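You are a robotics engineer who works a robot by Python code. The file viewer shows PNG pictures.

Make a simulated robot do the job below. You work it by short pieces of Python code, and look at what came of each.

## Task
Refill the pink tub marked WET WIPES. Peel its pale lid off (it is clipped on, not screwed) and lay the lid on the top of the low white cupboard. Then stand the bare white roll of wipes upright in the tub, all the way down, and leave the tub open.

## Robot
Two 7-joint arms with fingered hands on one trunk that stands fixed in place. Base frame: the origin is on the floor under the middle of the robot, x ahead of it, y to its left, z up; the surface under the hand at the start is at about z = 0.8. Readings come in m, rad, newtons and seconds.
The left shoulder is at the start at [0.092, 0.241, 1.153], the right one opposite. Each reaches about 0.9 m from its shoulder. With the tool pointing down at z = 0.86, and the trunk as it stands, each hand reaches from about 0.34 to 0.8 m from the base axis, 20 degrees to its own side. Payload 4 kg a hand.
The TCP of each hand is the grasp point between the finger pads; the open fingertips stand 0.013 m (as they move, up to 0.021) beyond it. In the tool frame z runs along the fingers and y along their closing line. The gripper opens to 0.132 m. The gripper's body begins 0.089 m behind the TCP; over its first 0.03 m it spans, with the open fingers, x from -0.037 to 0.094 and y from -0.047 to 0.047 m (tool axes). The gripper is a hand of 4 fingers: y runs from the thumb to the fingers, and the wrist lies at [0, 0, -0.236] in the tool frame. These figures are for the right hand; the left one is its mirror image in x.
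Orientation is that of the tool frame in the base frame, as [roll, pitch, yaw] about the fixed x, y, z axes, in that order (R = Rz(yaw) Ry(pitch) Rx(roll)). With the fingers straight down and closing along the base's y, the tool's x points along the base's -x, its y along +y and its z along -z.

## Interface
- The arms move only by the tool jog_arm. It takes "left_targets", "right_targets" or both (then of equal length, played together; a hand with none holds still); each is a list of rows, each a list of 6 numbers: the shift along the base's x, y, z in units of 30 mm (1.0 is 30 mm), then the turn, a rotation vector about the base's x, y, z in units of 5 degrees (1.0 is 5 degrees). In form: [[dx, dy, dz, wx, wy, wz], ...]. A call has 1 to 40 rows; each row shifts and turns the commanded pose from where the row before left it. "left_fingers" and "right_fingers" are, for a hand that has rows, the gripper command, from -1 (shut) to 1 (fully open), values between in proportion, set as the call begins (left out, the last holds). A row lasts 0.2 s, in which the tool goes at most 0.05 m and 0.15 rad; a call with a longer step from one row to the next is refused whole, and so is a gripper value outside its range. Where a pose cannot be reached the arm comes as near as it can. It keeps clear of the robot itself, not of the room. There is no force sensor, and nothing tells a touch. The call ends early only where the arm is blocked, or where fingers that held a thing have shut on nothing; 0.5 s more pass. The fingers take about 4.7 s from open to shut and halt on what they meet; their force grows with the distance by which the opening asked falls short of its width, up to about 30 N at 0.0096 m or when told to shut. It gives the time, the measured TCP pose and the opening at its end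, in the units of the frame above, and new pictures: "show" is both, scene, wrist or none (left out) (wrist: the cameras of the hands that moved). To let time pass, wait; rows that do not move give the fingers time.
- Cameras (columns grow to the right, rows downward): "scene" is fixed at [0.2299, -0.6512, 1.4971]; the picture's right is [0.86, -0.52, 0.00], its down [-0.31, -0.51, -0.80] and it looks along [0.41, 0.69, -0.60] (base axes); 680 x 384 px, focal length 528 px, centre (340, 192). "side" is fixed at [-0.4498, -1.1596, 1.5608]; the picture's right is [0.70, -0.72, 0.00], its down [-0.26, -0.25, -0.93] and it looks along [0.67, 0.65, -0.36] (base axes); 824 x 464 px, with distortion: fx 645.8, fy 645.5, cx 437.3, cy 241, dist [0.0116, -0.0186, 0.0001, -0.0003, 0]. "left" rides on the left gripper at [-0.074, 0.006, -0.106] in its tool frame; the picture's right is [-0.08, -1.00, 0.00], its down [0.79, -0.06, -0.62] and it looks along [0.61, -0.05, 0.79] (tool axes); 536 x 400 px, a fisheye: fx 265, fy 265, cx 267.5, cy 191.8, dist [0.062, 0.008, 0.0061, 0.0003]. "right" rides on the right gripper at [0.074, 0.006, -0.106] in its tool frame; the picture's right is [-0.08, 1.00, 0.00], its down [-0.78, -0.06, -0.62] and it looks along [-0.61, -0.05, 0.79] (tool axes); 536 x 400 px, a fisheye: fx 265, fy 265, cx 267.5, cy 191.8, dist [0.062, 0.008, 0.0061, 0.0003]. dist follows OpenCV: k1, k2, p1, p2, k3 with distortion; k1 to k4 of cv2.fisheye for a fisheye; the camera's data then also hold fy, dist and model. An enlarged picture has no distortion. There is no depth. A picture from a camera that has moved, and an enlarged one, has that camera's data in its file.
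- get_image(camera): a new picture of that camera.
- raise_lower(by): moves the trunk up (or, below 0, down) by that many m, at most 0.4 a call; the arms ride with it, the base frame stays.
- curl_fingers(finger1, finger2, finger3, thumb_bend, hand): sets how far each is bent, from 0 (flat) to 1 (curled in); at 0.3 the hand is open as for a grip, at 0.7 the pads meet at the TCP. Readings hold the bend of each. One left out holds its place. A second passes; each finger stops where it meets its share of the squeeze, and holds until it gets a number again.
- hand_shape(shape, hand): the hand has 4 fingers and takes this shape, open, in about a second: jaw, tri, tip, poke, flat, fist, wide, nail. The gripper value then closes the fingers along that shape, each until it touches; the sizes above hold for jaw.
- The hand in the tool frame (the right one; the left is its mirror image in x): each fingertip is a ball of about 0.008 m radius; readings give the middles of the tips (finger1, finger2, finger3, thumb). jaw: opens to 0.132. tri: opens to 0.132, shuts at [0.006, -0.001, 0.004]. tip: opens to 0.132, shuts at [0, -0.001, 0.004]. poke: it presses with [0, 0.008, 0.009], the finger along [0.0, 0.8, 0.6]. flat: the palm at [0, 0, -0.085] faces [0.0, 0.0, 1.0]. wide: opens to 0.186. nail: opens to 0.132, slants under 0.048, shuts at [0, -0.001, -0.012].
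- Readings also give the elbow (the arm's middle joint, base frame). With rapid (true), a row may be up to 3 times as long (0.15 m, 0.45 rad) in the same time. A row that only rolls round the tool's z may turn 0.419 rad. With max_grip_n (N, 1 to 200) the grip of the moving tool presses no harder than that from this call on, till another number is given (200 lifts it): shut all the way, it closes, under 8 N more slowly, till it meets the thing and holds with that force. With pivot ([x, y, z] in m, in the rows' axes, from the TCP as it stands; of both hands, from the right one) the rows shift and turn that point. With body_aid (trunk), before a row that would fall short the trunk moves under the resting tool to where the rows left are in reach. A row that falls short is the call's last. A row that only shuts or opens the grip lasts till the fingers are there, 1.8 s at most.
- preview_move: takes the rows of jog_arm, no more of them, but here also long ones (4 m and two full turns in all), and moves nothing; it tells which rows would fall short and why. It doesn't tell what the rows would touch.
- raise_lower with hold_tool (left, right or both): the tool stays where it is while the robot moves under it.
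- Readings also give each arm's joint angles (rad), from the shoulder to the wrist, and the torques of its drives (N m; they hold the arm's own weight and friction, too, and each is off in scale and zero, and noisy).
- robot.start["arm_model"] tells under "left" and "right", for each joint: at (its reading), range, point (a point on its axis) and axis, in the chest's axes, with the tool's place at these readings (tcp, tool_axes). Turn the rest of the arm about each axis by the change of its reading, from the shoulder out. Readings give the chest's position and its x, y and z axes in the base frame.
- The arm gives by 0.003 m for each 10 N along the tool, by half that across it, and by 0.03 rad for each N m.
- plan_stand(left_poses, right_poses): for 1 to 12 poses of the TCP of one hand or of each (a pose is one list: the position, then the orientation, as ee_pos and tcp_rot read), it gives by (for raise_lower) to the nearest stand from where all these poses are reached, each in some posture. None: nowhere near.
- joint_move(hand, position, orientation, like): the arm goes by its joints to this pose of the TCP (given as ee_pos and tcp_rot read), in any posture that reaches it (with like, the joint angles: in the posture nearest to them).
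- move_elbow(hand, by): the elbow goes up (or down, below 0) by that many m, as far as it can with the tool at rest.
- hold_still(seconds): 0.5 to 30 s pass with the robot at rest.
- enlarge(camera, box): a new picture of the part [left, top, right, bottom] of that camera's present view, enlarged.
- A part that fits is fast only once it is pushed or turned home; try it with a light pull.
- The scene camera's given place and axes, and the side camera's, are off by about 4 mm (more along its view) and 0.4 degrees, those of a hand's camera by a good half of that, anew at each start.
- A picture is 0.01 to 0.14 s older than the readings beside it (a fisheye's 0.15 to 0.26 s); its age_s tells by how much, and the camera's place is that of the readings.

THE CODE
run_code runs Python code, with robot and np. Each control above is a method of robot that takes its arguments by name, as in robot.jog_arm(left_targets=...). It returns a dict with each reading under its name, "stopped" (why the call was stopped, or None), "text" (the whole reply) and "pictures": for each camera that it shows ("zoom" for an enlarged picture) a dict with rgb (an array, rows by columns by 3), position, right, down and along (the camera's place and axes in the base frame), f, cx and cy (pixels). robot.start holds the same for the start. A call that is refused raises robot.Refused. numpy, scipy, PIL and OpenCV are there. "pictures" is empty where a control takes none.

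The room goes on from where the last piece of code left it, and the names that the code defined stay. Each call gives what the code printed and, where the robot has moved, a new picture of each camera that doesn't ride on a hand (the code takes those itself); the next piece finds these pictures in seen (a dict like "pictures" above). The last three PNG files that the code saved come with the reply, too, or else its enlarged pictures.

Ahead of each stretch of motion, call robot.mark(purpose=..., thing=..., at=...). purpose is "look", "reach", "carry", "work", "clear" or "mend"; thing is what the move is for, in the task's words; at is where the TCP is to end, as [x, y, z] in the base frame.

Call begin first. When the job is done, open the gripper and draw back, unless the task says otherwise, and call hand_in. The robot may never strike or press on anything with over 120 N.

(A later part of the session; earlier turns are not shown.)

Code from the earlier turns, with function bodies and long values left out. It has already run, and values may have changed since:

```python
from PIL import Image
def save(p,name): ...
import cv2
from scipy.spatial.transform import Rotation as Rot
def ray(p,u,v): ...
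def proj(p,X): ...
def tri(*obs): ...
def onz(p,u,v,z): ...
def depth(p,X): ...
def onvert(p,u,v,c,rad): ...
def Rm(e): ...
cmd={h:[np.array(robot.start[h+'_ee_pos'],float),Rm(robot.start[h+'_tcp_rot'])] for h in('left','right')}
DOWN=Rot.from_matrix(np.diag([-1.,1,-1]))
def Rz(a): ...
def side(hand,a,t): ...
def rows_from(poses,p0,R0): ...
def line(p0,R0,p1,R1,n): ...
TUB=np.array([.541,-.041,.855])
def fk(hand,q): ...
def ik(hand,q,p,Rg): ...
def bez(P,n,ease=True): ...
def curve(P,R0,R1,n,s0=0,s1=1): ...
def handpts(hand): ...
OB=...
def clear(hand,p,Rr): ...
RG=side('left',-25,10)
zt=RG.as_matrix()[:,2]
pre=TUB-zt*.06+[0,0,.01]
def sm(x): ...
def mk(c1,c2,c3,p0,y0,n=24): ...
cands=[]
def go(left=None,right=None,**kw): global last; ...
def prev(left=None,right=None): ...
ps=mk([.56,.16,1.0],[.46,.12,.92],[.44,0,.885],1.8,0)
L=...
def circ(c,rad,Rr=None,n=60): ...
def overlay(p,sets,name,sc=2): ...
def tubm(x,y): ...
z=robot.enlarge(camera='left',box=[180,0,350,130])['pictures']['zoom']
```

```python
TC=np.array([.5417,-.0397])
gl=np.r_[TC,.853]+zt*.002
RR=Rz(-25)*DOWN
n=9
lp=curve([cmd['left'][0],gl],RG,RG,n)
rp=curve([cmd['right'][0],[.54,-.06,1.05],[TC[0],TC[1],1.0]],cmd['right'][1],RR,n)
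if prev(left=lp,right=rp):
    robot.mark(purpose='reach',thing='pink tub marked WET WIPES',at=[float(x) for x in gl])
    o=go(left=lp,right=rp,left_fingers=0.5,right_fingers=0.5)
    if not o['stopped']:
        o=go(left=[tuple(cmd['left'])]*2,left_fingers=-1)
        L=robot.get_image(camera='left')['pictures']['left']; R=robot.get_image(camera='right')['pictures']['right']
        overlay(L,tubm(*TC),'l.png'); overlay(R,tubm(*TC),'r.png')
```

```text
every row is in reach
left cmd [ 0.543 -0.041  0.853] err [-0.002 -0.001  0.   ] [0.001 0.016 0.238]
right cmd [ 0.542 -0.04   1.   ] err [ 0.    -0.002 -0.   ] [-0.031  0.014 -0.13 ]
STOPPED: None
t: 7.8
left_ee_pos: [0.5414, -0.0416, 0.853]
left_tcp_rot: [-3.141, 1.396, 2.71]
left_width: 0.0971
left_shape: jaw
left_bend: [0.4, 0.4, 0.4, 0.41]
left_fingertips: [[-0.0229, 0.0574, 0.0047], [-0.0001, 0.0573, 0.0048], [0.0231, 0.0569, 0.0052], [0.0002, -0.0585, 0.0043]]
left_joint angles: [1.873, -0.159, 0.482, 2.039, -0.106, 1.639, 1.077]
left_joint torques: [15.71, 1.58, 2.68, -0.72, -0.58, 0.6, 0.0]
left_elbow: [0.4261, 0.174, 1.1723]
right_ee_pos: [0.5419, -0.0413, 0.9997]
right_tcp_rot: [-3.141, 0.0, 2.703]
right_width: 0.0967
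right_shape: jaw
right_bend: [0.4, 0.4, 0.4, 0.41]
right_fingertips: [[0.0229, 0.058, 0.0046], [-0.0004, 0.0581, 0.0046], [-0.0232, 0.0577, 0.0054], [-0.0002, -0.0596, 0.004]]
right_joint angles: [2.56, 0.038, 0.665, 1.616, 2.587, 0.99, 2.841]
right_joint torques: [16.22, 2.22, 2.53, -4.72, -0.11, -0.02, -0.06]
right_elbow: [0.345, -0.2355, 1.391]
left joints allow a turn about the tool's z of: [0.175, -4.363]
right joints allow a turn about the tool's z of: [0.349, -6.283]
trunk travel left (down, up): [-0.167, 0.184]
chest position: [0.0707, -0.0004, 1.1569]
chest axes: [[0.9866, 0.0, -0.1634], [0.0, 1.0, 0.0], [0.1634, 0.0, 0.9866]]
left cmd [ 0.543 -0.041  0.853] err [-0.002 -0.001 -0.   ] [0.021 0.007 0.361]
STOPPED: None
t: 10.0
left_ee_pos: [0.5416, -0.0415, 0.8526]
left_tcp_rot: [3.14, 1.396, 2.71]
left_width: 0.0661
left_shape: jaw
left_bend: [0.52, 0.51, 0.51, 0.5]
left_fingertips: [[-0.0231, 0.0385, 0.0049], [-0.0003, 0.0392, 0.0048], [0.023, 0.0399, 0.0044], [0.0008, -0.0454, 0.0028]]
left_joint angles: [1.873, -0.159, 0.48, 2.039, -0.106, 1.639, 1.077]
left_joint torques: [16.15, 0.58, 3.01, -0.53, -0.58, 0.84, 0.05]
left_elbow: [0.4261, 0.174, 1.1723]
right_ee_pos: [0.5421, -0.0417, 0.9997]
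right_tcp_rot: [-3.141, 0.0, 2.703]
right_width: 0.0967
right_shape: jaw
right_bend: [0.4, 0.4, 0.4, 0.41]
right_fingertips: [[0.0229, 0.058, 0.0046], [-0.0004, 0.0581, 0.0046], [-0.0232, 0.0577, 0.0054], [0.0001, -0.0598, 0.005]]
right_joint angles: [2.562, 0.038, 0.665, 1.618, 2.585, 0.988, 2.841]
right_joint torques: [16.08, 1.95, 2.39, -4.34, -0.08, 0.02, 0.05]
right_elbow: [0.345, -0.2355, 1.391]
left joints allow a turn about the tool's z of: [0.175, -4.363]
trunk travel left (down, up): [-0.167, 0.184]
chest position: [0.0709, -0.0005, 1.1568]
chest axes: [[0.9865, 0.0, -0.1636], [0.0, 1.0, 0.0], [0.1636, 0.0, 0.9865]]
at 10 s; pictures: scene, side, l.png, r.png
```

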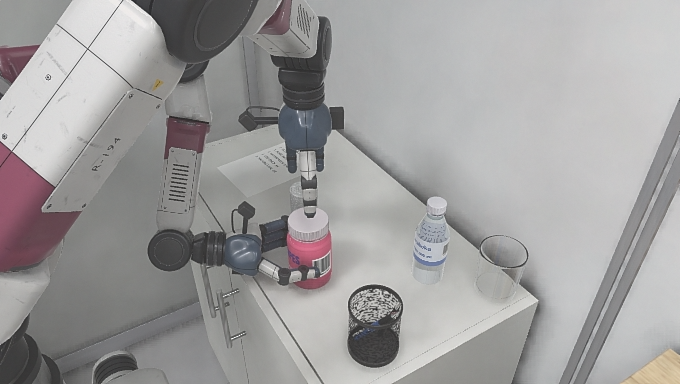

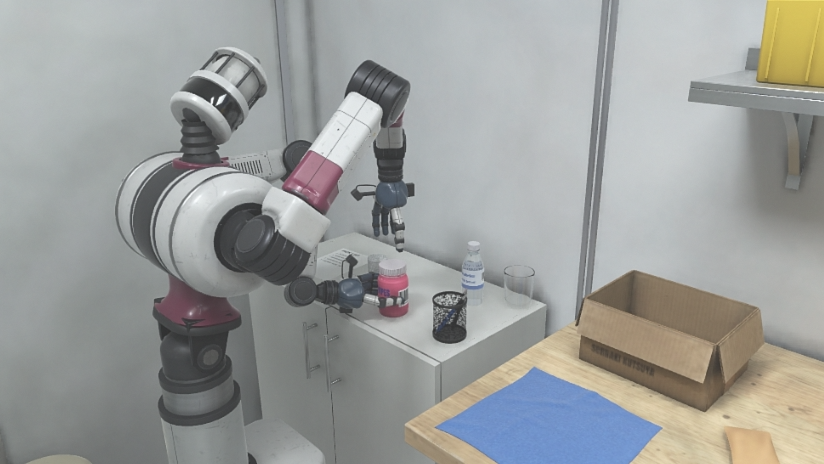

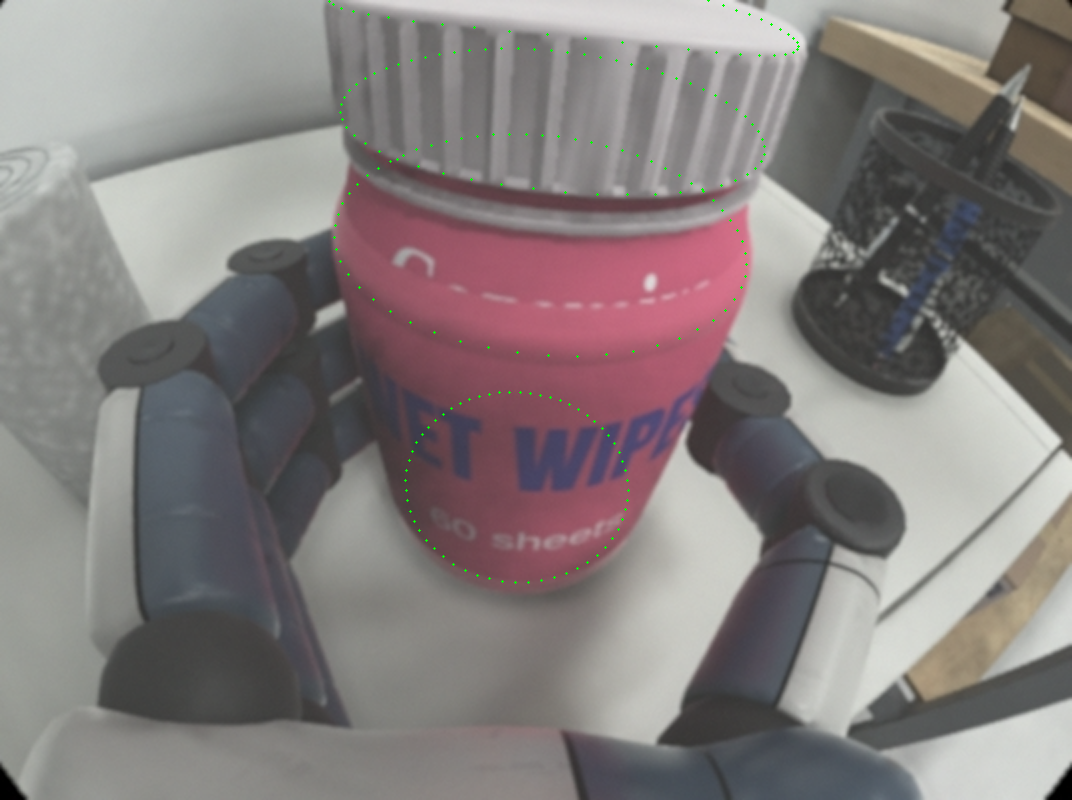

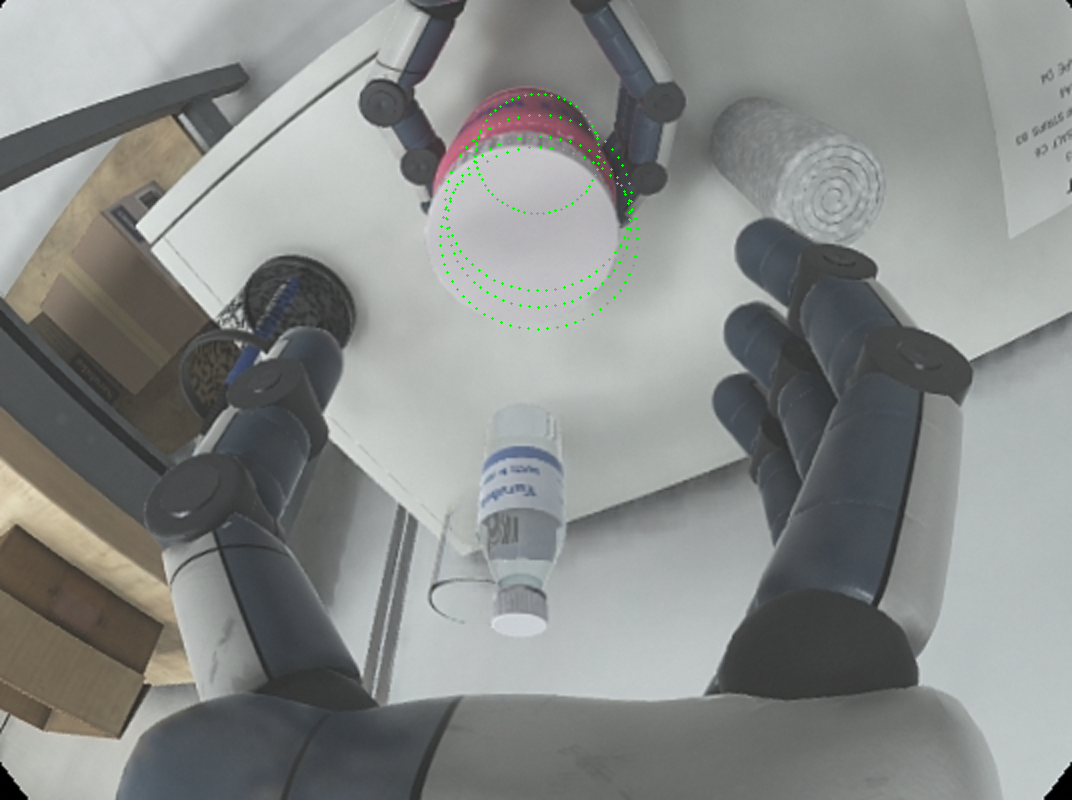

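```python
P=np.array([onz(R,u/2-.25,v/2-.25,.934) for u,v in [(427,238),(620,238),(523,146),(523,328)]]); print(P,P.mean(0))
zs=robot.enlarge(camera='side',box=[320,245,462,325])['pictures']['zoom']
zc=robot.enlarge(camera='scene',box=[210,175,422,295])['pictures']['zoom']
save(zs,'zs.png');save(zc,'zc.png')
```

```text
[[ 0.52  -0.072  0.934]
 [ 0.553 -0.014  0.934]
 [ 0.509 -0.027  0.934]
 [ 0.569 -0.062  0.934]] [ 0.538 -0.044  0.934]
at 10 s; pictures: zs.png, zc.png
```

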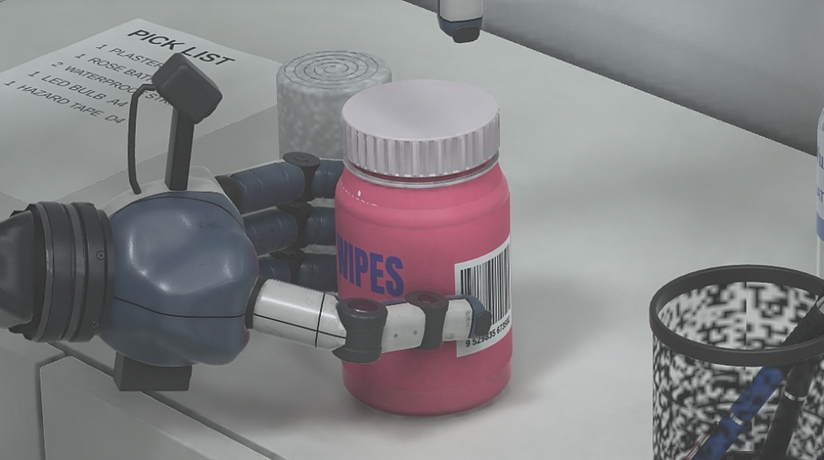

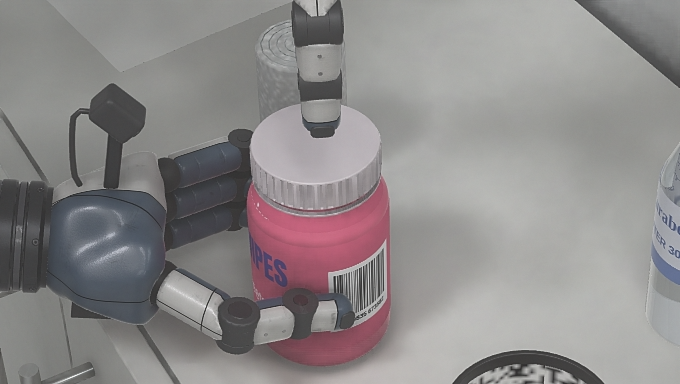

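```python
TC=np.array([.539,-.043])
g=np.array([.539,-.0415,.929])
robot.mark(purpose='reach',thing='pale lid',at=[float(x) for x in g])
o=go(right=curve([cmd['right'][0],g],RR,RR,6),right_fingers=0.3)
if not o['stopped']:
    o=go(right=[tuple(cmd['right'])]*2,right_fingers=-1,show='wrist')
    R=o['pictures']['right']; overlay(R,[],'r.png')
def look():
    global zs,zc
    zs=robot.enlarge(camera='side',box=[305,225,483,325])['pictures']['zoom']
    zc=robot.enlarge(camera='scene',box=[200,165,430,295])['pictures']['zoom']
    save(zs,'zs.png');save(zc,'zc.png')
look()
```

```text
right cmd [ 0.539 -0.042  0.929] err [0. 0. 0.] [-0.031  0.014 -0.13 ]
STOPPED: None
t: 11.6
left_ee_pos: [0.5416, -0.0414, 0.8526]
left_tcp_rot: [3.14, 1.396, 2.71]
left_width: 0.066
left_shape: jaw
left_bend: [0.52, 0.51, 0.51, 0.5]
left_fingertips: [[-0.0231, 0.0385, 0.0049], [-0.0003, 0.0392, 0.0048], [0.023, 0.0399, 0.0044], [0.0008, -0.0454, 0.0028]]
left_joint angles: [1.873, -0.159, 0.48, 2.039, -0.106, 1.639, 1.077]
left_joint torques: [15.9, 1.39, 3.7, -0.87, -0.59, 0.74, 0.0]
left_elbow: [0.4261, 0.174, 1.1723]
right_ee_pos: [0.5393, -0.0415, 0.9293]
right_tcp_rot: [-3.141, 0.0, 2.703]
right_width: 0.0852
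right_shape: jaw
right_bend: [0.44, 0.44, 0.44, 0.44]
right_fingertips: [[0.0233, 0.05, 0.0055], [-0.0001, 0.0504, 0.0047], [-0.0225, 0.0501, 0.0052], [0.0005, -0.0516, 0.0048]]
right_joint angles: [2.459, -0.003, 0.604, 1.663, 2.529, 0.827, 2.883]
right_joint torques: [16.57, 1.2, 2.82, -4.42, -0.03, 0.01, 0.09]
right_elbow: [0.3655, -0.2212, 1.363]
right joints allow a turn about the tool's z of: [0.349, -6.283]
trunk travel left (down, up): [-0.167, 0.184]
chest position: [0.0709, -0.0004, 1.1568]
chest axes: [[0.9865, 0.0, -0.1637], [0.0, 1.0, -0.0001], [0.1637, 0.0001, 0.9865]]
right cmd [ 0.539 -0.042  0.929] err [0. 0. 0.] [ 0.083 -0.039 -0.244]
STOPPED: None
t: 13.8
left_ee_pos: [0.5417, -0.0414, 0.8528]
left_tcp_rot: [-3.14, 1.396, 2.712]
left_width: 0.066
left_shape: jaw
left_bend: [0.52, 0.51, 0.51, 0.5]
left_fingertips: [[-0.0231, 0.0385, 0.0049], [-0.0003, 0.0392, 0.0048], [0.023, 0.0399, 0.0044], [0.0008, -0.0454, 0.0028]]
left_joint angles: [1.873, -0.159, 0.482, 2.039, -0.105, 1.641, 1.077]
left_joint torques: [15.3, 1.63, 3.2, -0.68, -0.49, 0.55, -0.03]
left_elbow: [0.4261, 0.174, 1.1723]
right_ee_pos: [0.5392, -0.0414, 0.9291]
right_tcp_rot: [3.14, 0.0, 2.701]
right_width: 0.0563
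right_shape: jaw
right_bend: [0.56, 0.51, 0.56, 0.51]
right_fingertips: [[0.023, 0.0308, 0.0057], [-0.0005, 0.0384, 0.0047], [-0.0224, 0.0305, 0.0049], [-0.0001, -0.0409, 0.0031]]
right_joint angles: [2.459, -0.003, 0.604, 1.665, 2.529, 0.826, 2.885]
right_joint torques: [17.93, 2.14, 2.41, -3.99, -0.02, -0.01, -0.02]
right_elbow: [0.3655, -0.2212, 1.363]
right joints allow a turn about the tool's z of: [0.349, -6.283]
trunk travel left (down, up): [-0.167, 0.184]
chest position: [0.0709, -0.0005, 1.1568]
chest axes: [[0.9865, 0.0, -0.1636], [0.0, 1.0, 0.0], [0.1636, 0.0, 0.9865]]
at 14 s; pictures: scene, side, r.png, zs.png, zc.png
```

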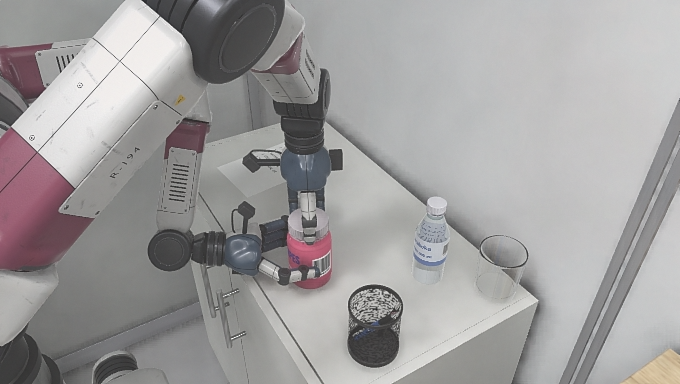

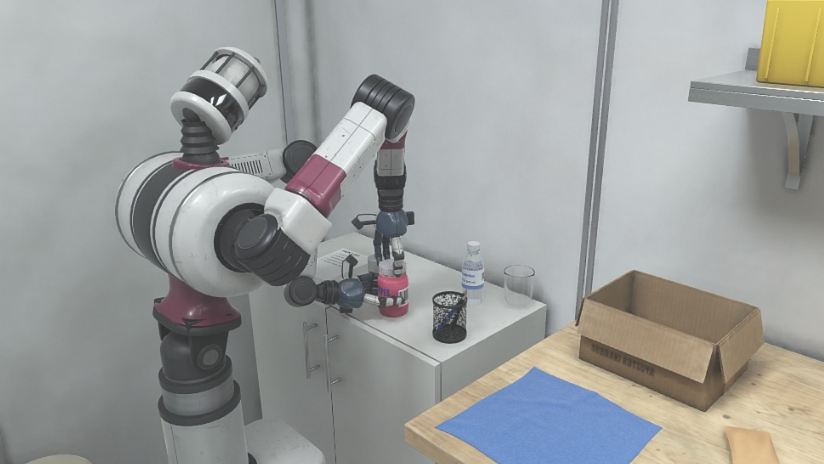

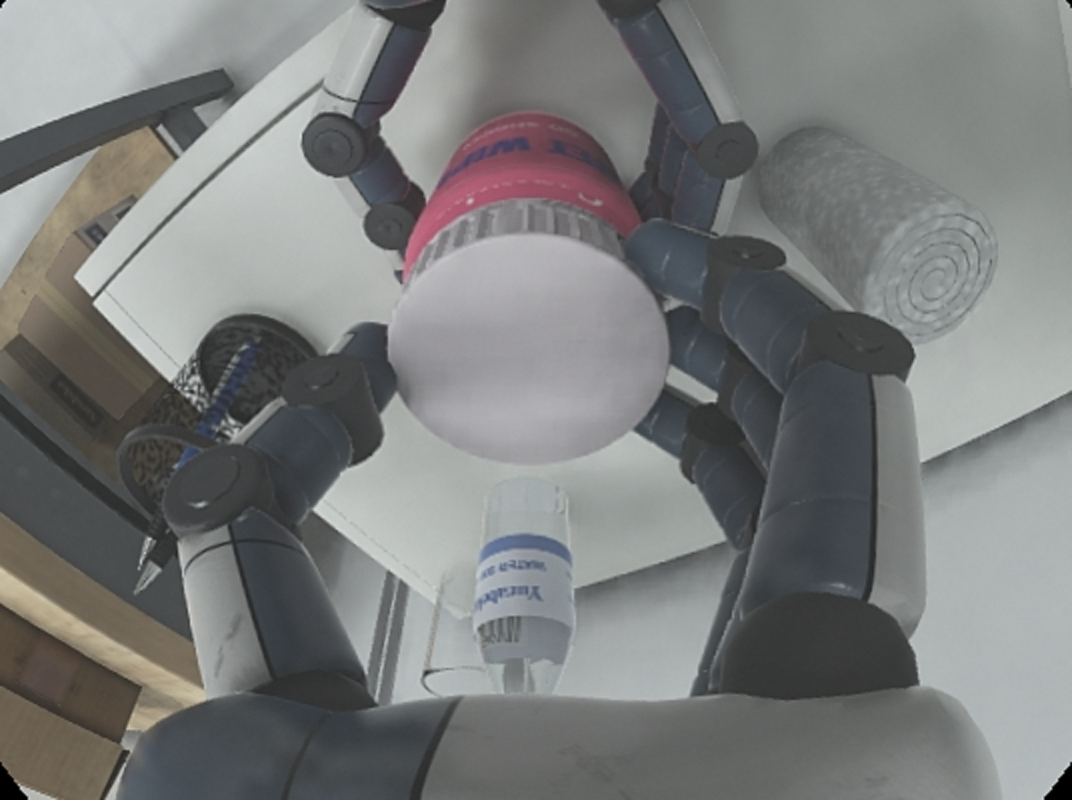

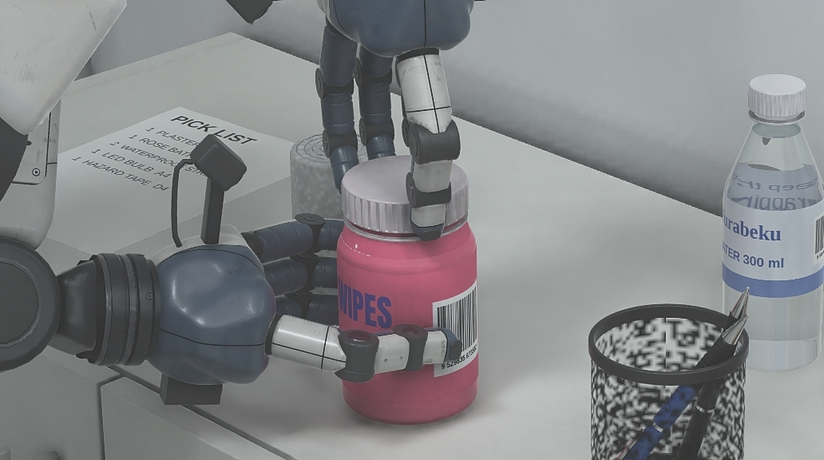

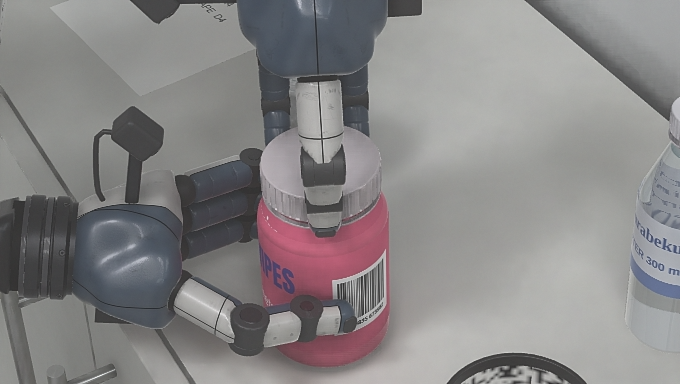

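```python
yd=RR.as_matrix()[:,1]; axp=np.cross(yd,[0,0,1])
piv=np.r_[TC,.927]-yd*.033
g0=cmd['right'][0].copy()
def peel(ang,up):
    Q=Rot.from_rotvec(axp*np.radians(ang)); return (piv+Q.apply(g0-piv)+[0,0,up],Q*RR)
ps=[peel(12*s,.003*s) for s in np.arange(1,9)/8]
if prev(right=ps):
    robot.mark(purpose='work',thing='pale lid',at=[float(x) for x in ps[-1][0]])
    o=go(right=ps)
    L=robot.get_image(camera='left')['pictures']['left']; overlay(L,[],'l.png'); look()
```

```text
every row is in reach
right cmd [ 0.539 -0.043  0.939] err [ 0.001 -0.001  0.001] [-0.221 -0.087 -0.072]
STOPPED: None
t: 15.9
left_ee_pos: [0.5416, -0.0414, 0.8526]
left_tcp_rot: [-3.138, 1.396, 2.712]
left_width: 0.0659
left_shape: jaw
left_bend: [0.52, 0.51, 0.51, 0.5]
left_fingertips: [[-0.0231, 0.0385, 0.0049], [-0.0003, 0.0392, 0.0048], [0.023, 0.0399, 0.0044], [0.0008, -0.0454, 0.0028]]
left_joint angles: [1.873, -0.159, 0.48, 2.039, -0.106, 1.639, 1.079]
left_joint torques: [16.03, 0.68, 3.38, -0.22, -0.51, 0.72, -0.04]
left_elbow: [0.4282, 0.1722, 1.1718]
right_ee_pos: [0.5394, -0.0433, 0.9404]
right_tcp_rot: [2.935, 0.003, 2.704]
right_width: 0.056
right_shape: jaw
right_bend: [0.56, 0.51, 0.56, 0.51]
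right_fingertips: [[0.0235, 0.03, 0.0053], [-0.0005, 0.0384, 0.0047], [-0.0224, 0.0305, 0.0049], [-0.0001, -0.0409, 0.0031]]
right_joint angles: [2.512, 0.131, 0.599, 1.822, 2.485, 0.602, 2.878]
right_joint torques: [16.1, 0.72, 3.43, -4.29, 0.03, -0.06, -0.01]
right_elbow: [0.356, -0.2707, 1.3733]
right joints allow a turn about the tool's z of: [0.349, -6.283]
trunk travel left (down, up): [-0.167, 0.184]
chest position: [0.0709, -0.0004, 1.1568]
chest axes: [[0.9865, 0.0, -0.1636], [0.0, 1.0, -0.0001], [0.1636, 0.0001, 0.9865]]
at 16 s; pictures: scene, side, l.png, zs.png, zc.png
```

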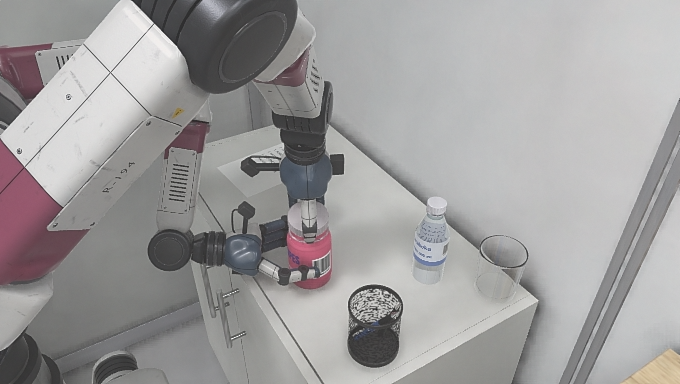

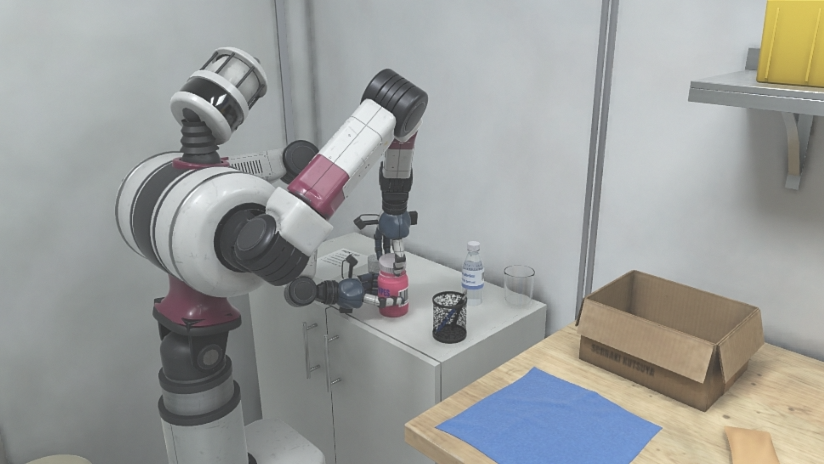

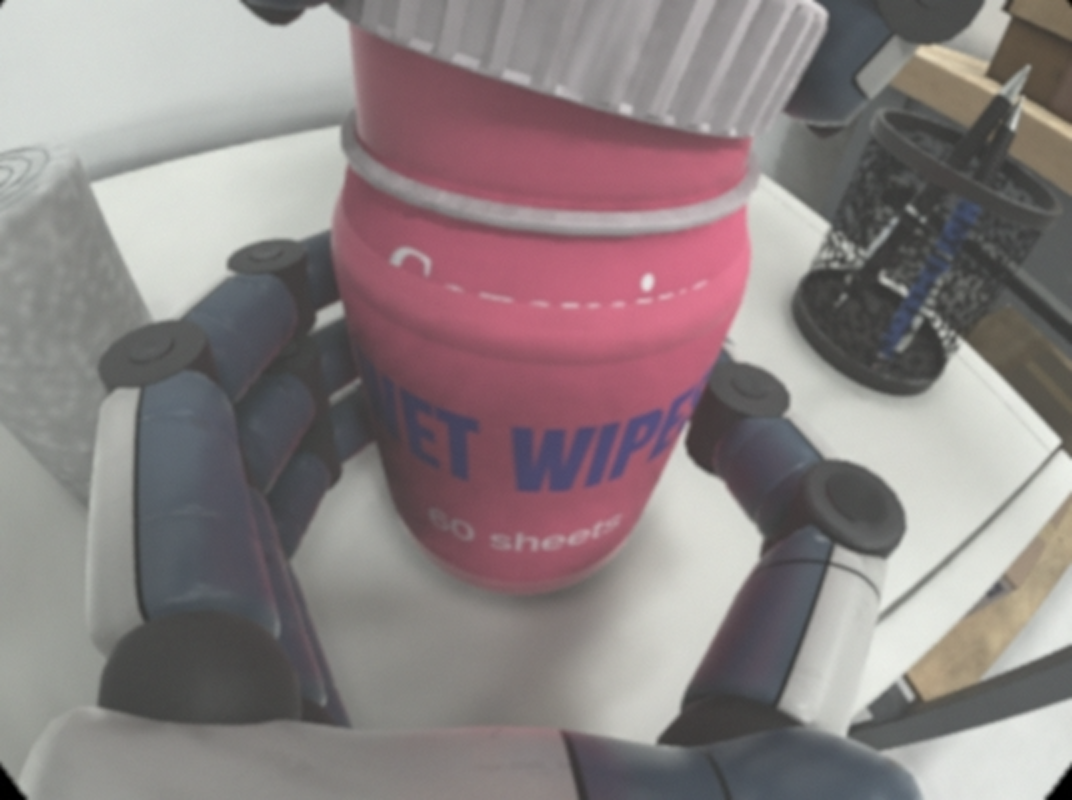

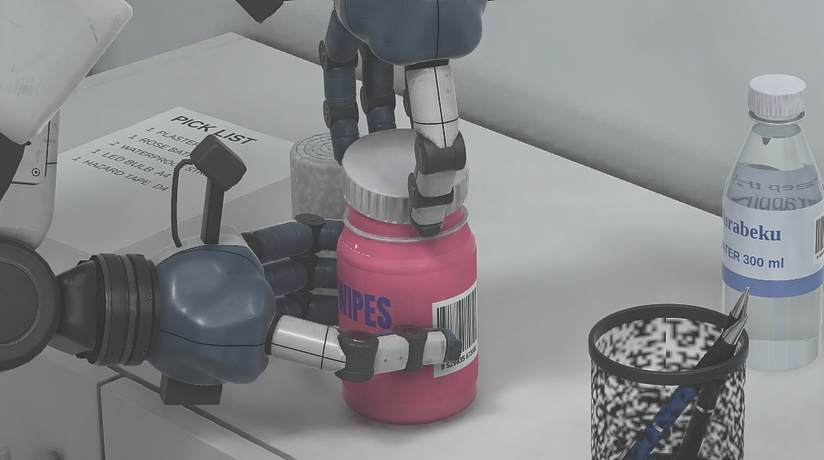

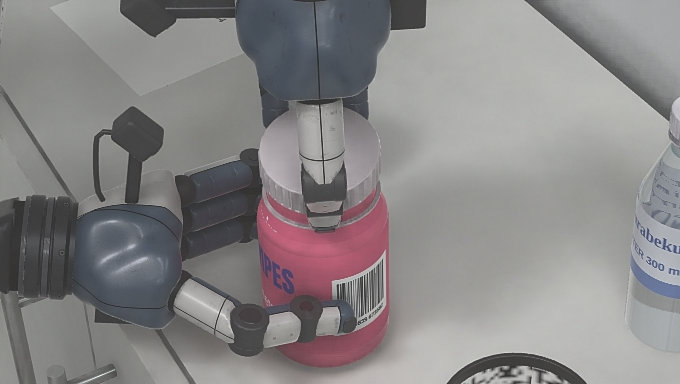

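```python
R0=DOWN
p0=cmd['right'][0]
LP=np.array([.71,0.,.8155])
up=p0+[0,-.001,.03]
ps=line(p0,cmd['right'][1],up,cmd['right'][1],3)+curve([up,up+[.005,0,.05],[.71,0,1.04],[.71,0,.94],LP+[0,0,.012]],cmd['right'][1],R0,15,0,.6)+line(LP+[0,0,.012],R0,LP,R0,3)
for p,Rr in ps[4::2]: print(p,clear('right',p,Rr))
if prev(right=ps):
    robot.mark(purpose='carry',thing='pale lid',at=[float(x) for x in LP])
    o=go(right=ps,show='wrist'); R=o['pictures']['right']; overlay(R,[],'r.png')
    zs=robot.enlarge(camera='side',box=[350,230,492,320])['pictures']['zoom']
    zc=robot.enlarge(camera='scene',box=[270,165,450,270])['pictures']['zoom']
    save(zs,'zs.png');save(zc,'zc.png')
```

```text
[ 0.547 -0.042  0.986] {'tub': 0.035, 'roll': 0.087, 'pens': 0.057, 'bottle': 0.153, 'z': np.float64(0.957)}
[ 0.577 -0.034  1.001] {'tub': 0.047, 'roll': 0.096, 'pens': 0.07, 'bottle': 0.12, 'z': np.float64(0.977)}
[ 0.623 -0.023  1.004] {'tub': 0.062, 'roll': 0.094, 'pens': 0.093, 'bottle': 0.072, 'z': np.float64(0.984)}
[ 0.668 -0.011  0.985] {'tub': 0.086, 'roll': 0.073, 'pens': 0.119, 'bottle': 0.035, 'z': np.float64(0.97)}
[ 0.696 -0.004  0.945] {'tub': 0.1, 'roll': 0.048, 'pens': 0.142, 'bottle': 0.031, 'z': np.float64(0.932)}
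[ 0.708 -0.001  0.893] {'tub': 0.057, 'roll': 0.049, 'pens': 0.147, 'bottle': 0.033, 'z': np.float64(0.88)}
[ 0.71  -0.     0.845] {'tub': 0.036, 'roll': 0.032, 'pens': 0.142, 'bottle': 0.034, 'z': np.float64(0.832)}
[0.71  0.    0.824] {'tub': 0.036, 'roll': 0.013, 'pens': 0.142, 'bottle': 0.034, 'z': np.float64(0.81)}
[0.71  0.    0.816] {'tub': 0.036, 'roll': 0.009, 'pens': 0.142, 'bottle': 0.034, 'z': np.float64(0.802)}
right hand would fall short: row 16, 18, 19 (row 16: the arm would meet the robot's body; short by 0.025 m and 0.0 rad; the last pose is in reach with the trunk moved by -0.1 m; with body_aid the robot looks for a place from which the rows are in reach)
at 16 s; pictures: scene, side
```

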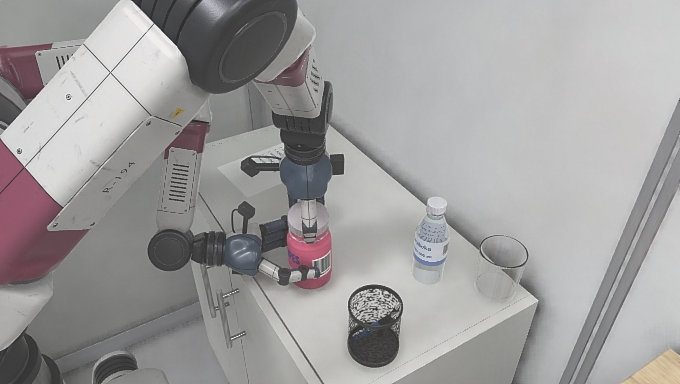

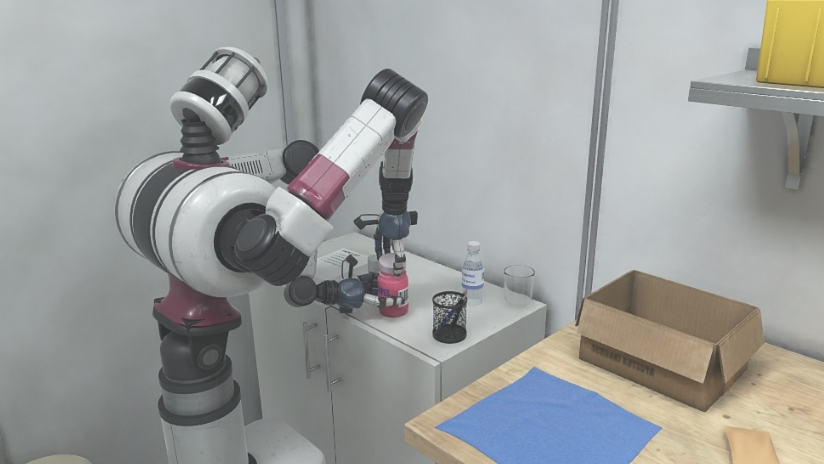

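```python
def handpts(hand):
    g=lambda x,y,z:np.array(np.meshgrid(np.linspace(*x,5),np.linspace(*y,5),np.linspace(*z,6))).reshape(3,-1).T
    P=np.r_[g((-.038,.038),(.0,.08),(-.08,.013)),g((-.015,.015),(-.08,0),(-.08,.013)),g((-.04,.04),(-.047,.047),(-.13,-.085)),g((-.058,.098),(-.02,.025),(-.145,-.089)),g((-.045,.045),(-.047,.047),(-.28,-.13))]
    if hand=='left': P[:,0]*=-1
    return P
OB['tub']=(.539,-.043,.039,.932); OB['lthumb']=(.505,-.085,.025,.87); OB['lthumb2']=(.475,-.085,.02,.875); OB['lfing']=(.545,.02,.022,.897); OB['glass']=(.79,-.26,.04,.905)
def carry(LP,R0):
    return line(p0,cmd['right'][1],up,cmd['right'][1],3)+curve([up,up+[.005,0,.05],[LP[0],LP[1],1.04],[LP[0],LP[1],.94],LP+[0,0,.012]],cmd['right'][1],R0,15,0,.6)+line(LP+[0,0,.012],R0,LP,R0,3)
out=[]
for x in np.arange(.62,.78,.02):
  for y in np.arange(-.14,.03,.02):
    best=max((min(v for k,v in clear('right',np.array([x,y,.8155]),Rz(yaw)*DOWN).items() if k!='z'),yaw) for yaw in range(-30,61,10))
    if best[0]>.018:
        tx=robot.preview_move(right_targets=rows_from(carry(np.array([x,y,.8155]),Rz(best[1])*DOWN),*cmd['right']))['text'].split('\n')[0][:110]
        print(round(x,2),round(y,2),best,tx)
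for yaw in (-10,10,30):
    Rr=Rz(yaw)*DOWN
    print(yaw,end=' ');prev(right=[(up,cmd['right'][1]),(np.array([.595,.078,1.0]),Rr),(np.array([.595,.078,.94]),Rr),(np.array([.595,.078,.893]),Rr)])
```

```text
0.68 -0.04 (0.021, 50) every row is in reach
0.68 -0.02 (0.02, 50) every row is in reach
0.7 -0.04 (0.019, 60) every row is in reach
0.7 -0.02 (0.036, 50) every row is in reach
0.7 0.0 (0.026, 10) right hand would fall short: row 19 (row 19: the arm would meet the robot's body; short by 0.004 m and 0.0 rad
0.7 0.02 (0.022, 10) right hand would fall short: row 15, 16, 17, 18, 19 (row 15: the arm would meet the robot's body; short by 0.0
0.72 -0.02 (0.036, 40) right hand would fall short: row 16, 17, 18, 19, 20, 21 (row 16: the arm is stretched; short by 0.026 m and 0.
0.72 0.0 (0.04, 10) right hand would fall short: row 14, 15, 16, 17, 18 (row 14: the arm would meet the robot's body; short by 0.0
0.72 0.02 (0.035, 20) right hand would fall short: row 13, 14, 15, 16 (row 13: the arm would meet the robot's body; short by 0.014 m
0.74 -0.04 (0.019, 40) right hand would fall short: row 14, 15, 16, 17, 18, 19, 20, 21 (row 14: the arm is stretched; short by 0.024 
0.74 -0.02 (0.038, 30) right hand would fall short: row 13, 14, 15, 18 (row 13: the arm is stretched; short by 0.015 m and 0.0 rad; t
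0.74 0.0 (0.05, 30) right hand would fall short: row 13, 14, 15, 16 (row 13: the arm is stretched; short by 0.027 m and 0.0 rad; t
0.74 0.02 (0.053, 20) right hand would fall short: row 12, 13, 14, 15, 16 (row 12: the arm would meet the robot's body; short by 0.0
0.76 -0.04 (0.024, 30) right hand would fall short: row 12, 13, 14, 15, 18 (row 12: the arm is stretched; short by 0.006 m and 0.017 
0.76 -0.02 (0.044, 20) right hand would fall short: row 12, 13, 14, 15, 18 (row 12: the arm is stretched; short by 0.013 m and 0.035 
0.76 0.0 (0.061, 20) right hand would fall short: row 12, 13, 14, 15, 16 (row 12: the arm would meet the robot's body; short by 0.0
0.76 0.02 (0.066, 20) right hand would fall short: row 12, 13, 14, 15, 16 (row 12: the arm is stretched; short by 0.029 m and 0.087 
0.78 -0.04 (0.033, 10) right hand would fall short: row 12, 13, 14, 15, 18 (row 12: the arm is stretched; short by 0.026 m and 0.052 
0.78 -0.02 (0.051, 20) right hand would fall short: row 12, 13, 14, 15 (row 12: the arm is stretched; short by 0.029 m and 0.07 rad; 
0.78 0.0 (0.069, 20) right hand would fall short: row 11, 12, 13, 14, 15, 16 (row 11: the arm is stretched; short by 0.008 m and 0.
0.78 0.02 (0.08, 20) right hand would fall short: row 11, 12, 13, 14, 15, 16 (row 11: the arm is stretched; short by 0.014 m and 0.
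-10 every row is in reach
10 every row is in reach
30 every row is in reach
at 16 s; pictures: scene, side
```

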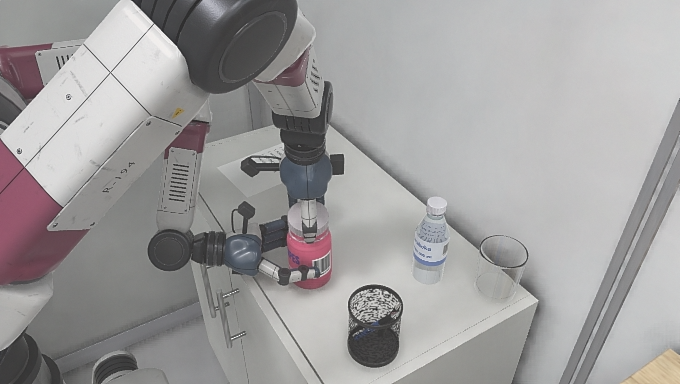

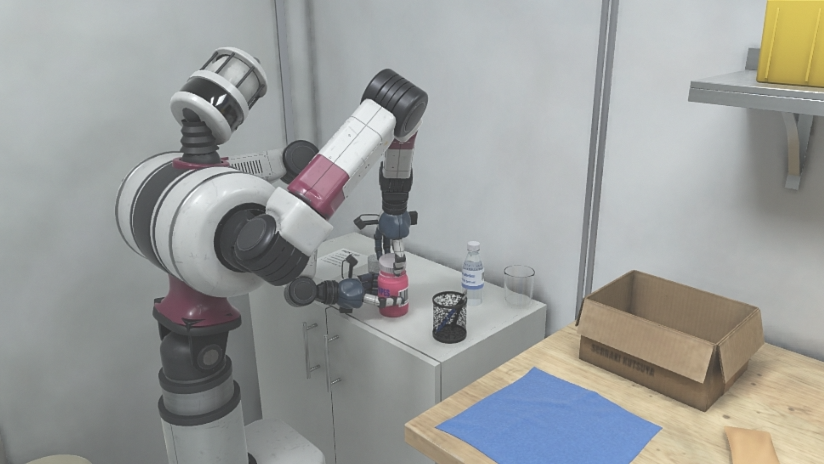

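```python
LP=np.array([.695,-.022,.8155]); R0=Rz(40)*DOWN
ps=line(p0,cmd['right'][1],up,cmd['right'][1],3)+curve([up,up+[.005,0,.05],[LP[0],LP[1],1.04],[LP[0],LP[1],.94],LP+[0,0,.012]],cmd['right'][1],R0,16,0,.78)+line(LP+[0,0,.012],R0,LP,R0,3)
cl=[clear('right',*x) for x in ps[4:]]; m={k:float(min(c[k] for c in cl)) for k in cl[0]}; print(m)
if min(m.values())>.02 and prev(right=ps):
    robot.mark(purpose='carry',thing='pale lid',at=[float(x) for x in LP])
    o=go(right=ps,show='wrist'); R=o['pictures']['right']; overlay(R,[],'r.png')
    zs=robot.enlarge(camera='side',box=[350,230,492,320])['pictures']['zoom']
    zc=robot.enlarge(camera='scene',box=[270,165,450,270])['pictures']['zoom']
    save(zs,'zs.png');save(zc,'zc.png')
```

```text
{'tub': 0.03, 'roll': 0.031, 'pens': 0.06, 'bottle': 0.021, 'lthumb': 0.083, 'lthumb2': 0.084, 'lfing': 0.043, 'glass': 0.136, 'z': 0.802}
every row is in reach
right cmd [ 0.695 -0.022  0.816] err [-0.001  0.     0.001] [ 0.047 -0.11  -0.375]
STOPPED: None
t: 20.7
left_ee_pos: [0.5426, -0.0416, 0.8523]
left_tcp_rot: [-3.141, 1.397, 2.708]
left_width: 0.0659
left_shape: jaw
left_bend: [0.52, 0.51, 0.51, 0.5]
left_fingertips: [[-0.0231, 0.0385, 0.0049], [-0.0003, 0.0392, 0.0048], [0.023, 0.0399, 0.0044], [0.0008, -0.0454, 0.0028]]
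left_joint angles: [1.873, -0.159, 0.482, 2.037, -0.106, 1.637, 1.077]
left_joint torques: [15.55, 0.83, 2.87, -0.77, -0.6, 0.7, 0.05]
left_elbow: [0.4299, 0.1717, 1.1765]
right_ee_pos: [0.6941, -0.0217, 0.817]
right_tcp_rot: [-3.141, 0.002, -2.45]
right_width: 0.056
right_shape: jaw
right_bend: [0.56, 0.51, 0.56, 0.51]
right_fingertips: [[0.0235, 0.03, 0.0053], [-0.0005, 0.0384, 0.0047], [-0.0224, 0.0305, 0.0049], [-0.0001, -0.0409, 0.0031]]
right_joint angles: [1.773, -0.14, 0.826, 0.592, 2.248, 1.213, 1.468]
right_joint torques: [21.61, -1.03, 2.23, -3.35, -0.05, -0.01, 0.1]
right_elbow: [0.4302, -0.1696, 1.147]
right joints allow a turn about the tool's z of: [1.571, -4.538]
trunk travel left (down, up): [-0.167, 0.184]
chest position: [0.0709, -0.0005, 1.1568]
chest axes: [[0.9865, 0.0, -0.1636], [0.0, 1.0, 0.0], [0.1636, 0.0, 0.9865]]
at 21 s; pictures: scene, side, r.png, zs.png, zc.png
```

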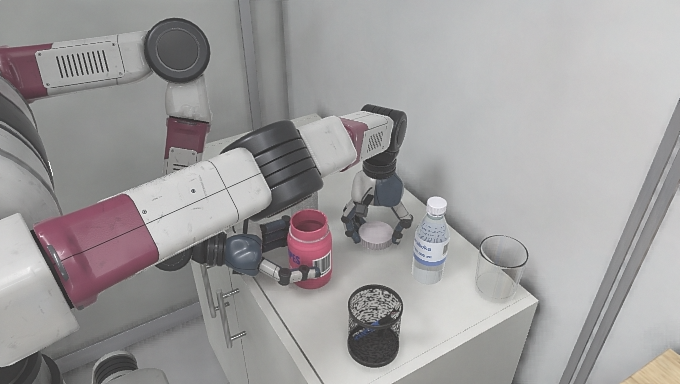

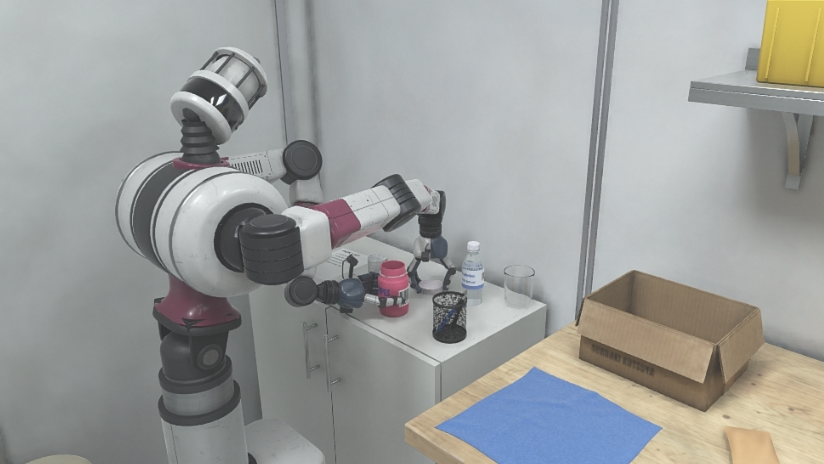

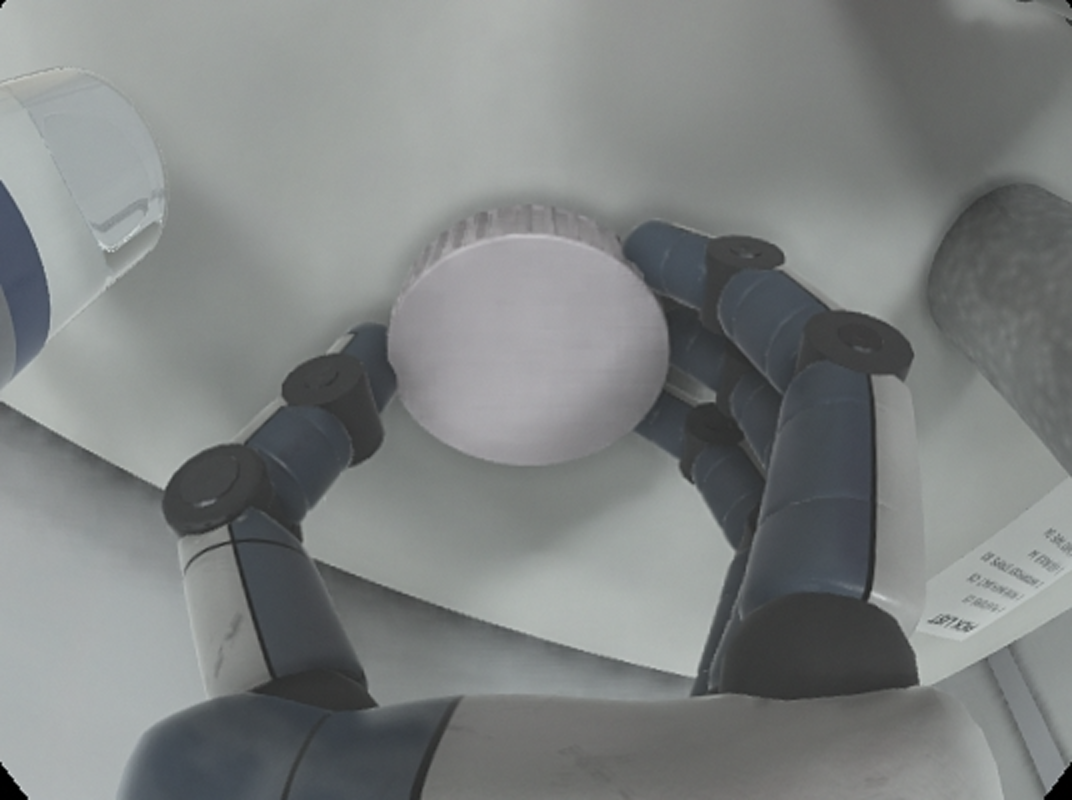

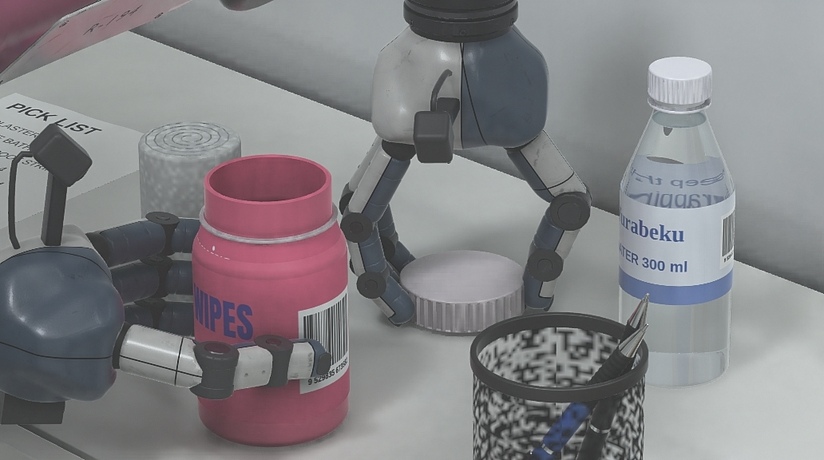

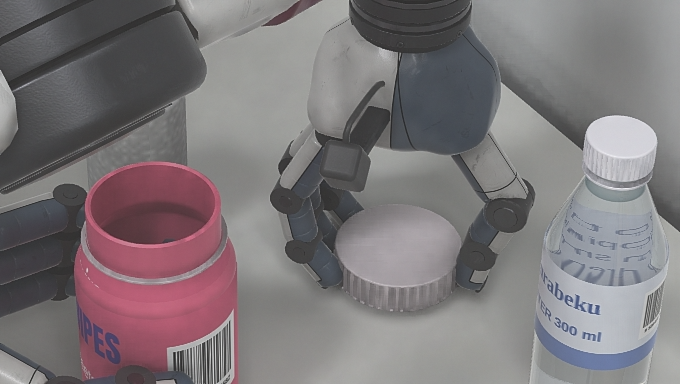

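```python
print('mouth',tri((zs,268,179),(zc,153,205)))
print('outer',(332-204)*depth(zs,[.54,-.043,.931])/zs['f'],(221-85)*depth(zc,[.54,-.043,.931])/zc['f'],'inner',(327-209)*depth(zs,[.54,-.043,.931])/zs['f'],(216-90)*depth(zc,[.54,-.043,.931])/zc['f'])
zs_m,zc_m=zs,zc
robot.mark(purpose='clear',thing='pale lid',at=[float(x) for x in LP])
o=go(right=[tuple(cmd['right'])],right_fingers=0.3)
RO=np.array([.594,.077]); R1=Rz(10)*DOWN
ps=curve([LP,LP+[0,0,.11],LP+[0,0,.19],[RO[0]+.02,RO[1]-.02,1.0],[RO[0],RO[1],.975]],R0,R1,14,.3,1)
cl=[clear('right',*x) for x in ps]; m={k:float(min(c[k] for c in cl)) for k in cl[0]}; print(m)
if min(m.values())>.018 and prev(right=ps):
    robot.mark(purpose='reach',thing='bare white roll of wipes',at=[float(x) for x in ps[-1][0]])
    o=go(right=ps,show='wrist'); R=o['pictures']['right']; overlay(R,[circ([*RO,.901],.027),circ([*TC,.931],.032)],'r.png')
```

```text
mouth (array([ 0.535, -0.047,  0.935]), [0.0025, 0.0025])
outer 0.06266481018799272 0.062334572174994815 inner 0.05776912189205579 0.05775114775036285
right cmd [ 0.695 -0.022  0.816] err [-0.001  0.     0.001] [ 0.047 -0.11  -0.375]
STOPPED: None
t: 22.1
left_ee_pos: [0.5426, -0.0415, 0.8523]
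left_tcp_rot: [-3.141, 1.397, 2.708]
left_width: 0.0659
left_shape: jaw
left_bend: [0.52, 0.51, 0.51, 0.5]
left_fingertips: [[-0.0231, 0.0385, 0.0049], [-0.0003, 0.0392, 0.0048], [0.023, 0.0399, 0.0044], [0.0008, -0.0454, 0.0028]]
left_joint angles: [1.873, -0.159, 0.482, 2.037, -0.106, 1.637, 1.077]
left_joint torques: [15.93, 1.23, 2.84, -0.72, -0.64, 0.73, 0.02]
left_elbow: [0.4299, 0.1717, 1.1765]
right_ee_pos: [0.6941, -0.0217, 0.817]
right_tcp_rot: [-3.141, 0.002, -2.45]
right_width: 0.0856
right_shape: jaw
right_bend: [0.44, 0.44, 0.44, 0.44]
right_fingertips: [[0.0235, 0.0508, 0.0054], [0.0009, 0.0511, 0.0055], [-0.0228, 0.0508, 0.0048], [0.0001, -0.0524, 0.0037]]
right_joint angles: [1.773, -0.138, 0.826, 0.593, 2.248, 1.211, 1.468]
right_joint torques: [21.91, -0.43, 2.77, -3.64, -0.03, -0.01, 0.04]
right_elbow: [0.4302, -0.1696, 1.147]
right joints allow a turn about the tool's z of: [1.571, -4.538]
trunk travel left (down, up): [-0.167, 0.184]
chest position: [0.0709, -0.0005, 1.1568]
chest axes: [[0.9865, 0.0, -0.1636], [0.0, 1.0, 0.0], [0.1636, 0.0, 0.9865]]
{'tub': 0.03, 'roll': 0.028, 'pens': 0.102, 'bottle': 0.031, 'lthumb': 0.092, 'lthumb2': 0.12, 'lfing': 0.044, 'glass': 0.136, 'z': 0.821}
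every row is in reach
right cmd [0.594 0.077 0.975] err [ 0.    -0.002  0.   ] [-0.259 -0.046  0.118]
STOPPED: None
t: 25.4
left_ee_pos: [0.5423, -0.0414, 0.8524]
left_tcp_rot: [-3.141, 1.397, 2.707]
left_width: 0.0659
left_shape: jaw
left_bend: [0.52, 0.51, 0.51, 0.5]
left_fingertips: [[-0.0231, 0.0385, 0.0049], [-0.0003, 0.0392, 0.0048], [0.023, 0.0399, 0.0044], [0.0008, -0.0454, 0.0028]]
left_joint angles: [1.871, -0.159, 0.48, 2.035, -0.106, 1.637, 1.079]
left_joint torques: [16.28, 1.13, 3.12, -0.46, -0.67, 0.79, -0.06]
left_elbow: [0.4299, 0.1717, 1.1765]
right_ee_pos: [0.5944, 0.0751, 0.9753]
right_tcp_rot: [-3.137, 0.0, -2.965]
right_width: 0.0857
right_shape: jaw
right_bend: [0.44, 0.44, 0.44, 0.44]
right_fingertips: [[0.0235, 0.0508, 0.0054], [0.0009, 0.0511, 0.0055], [-0.0228, 0.0508, 0.0048], [0.0005, -0.0534, 0.0029]]
right_joint angles: [2.22, -0.173, 0.902, 1.082, 2.391, 1.244, 2.332]
right_joint torques: [18.74, 3.44, 3.57, -5.11, 0.09, 0.08, 0.05]
right_elbow: [0.3968, -0.1583, 1.292]
right joints allow a turn about the tool's z of: [0.698, -5.411]
trunk travel left (down, up): [-0.167, 0.184]
chest position: [0.0718, -0.0004, 1.1571]
chest axes: [[0.9867, 0.0, -0.1624], [0.0, 1.0, 0.0], [0.1624, 0.0, 0.9867]]
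at 25 s; pictures: scene, side, r.png
```

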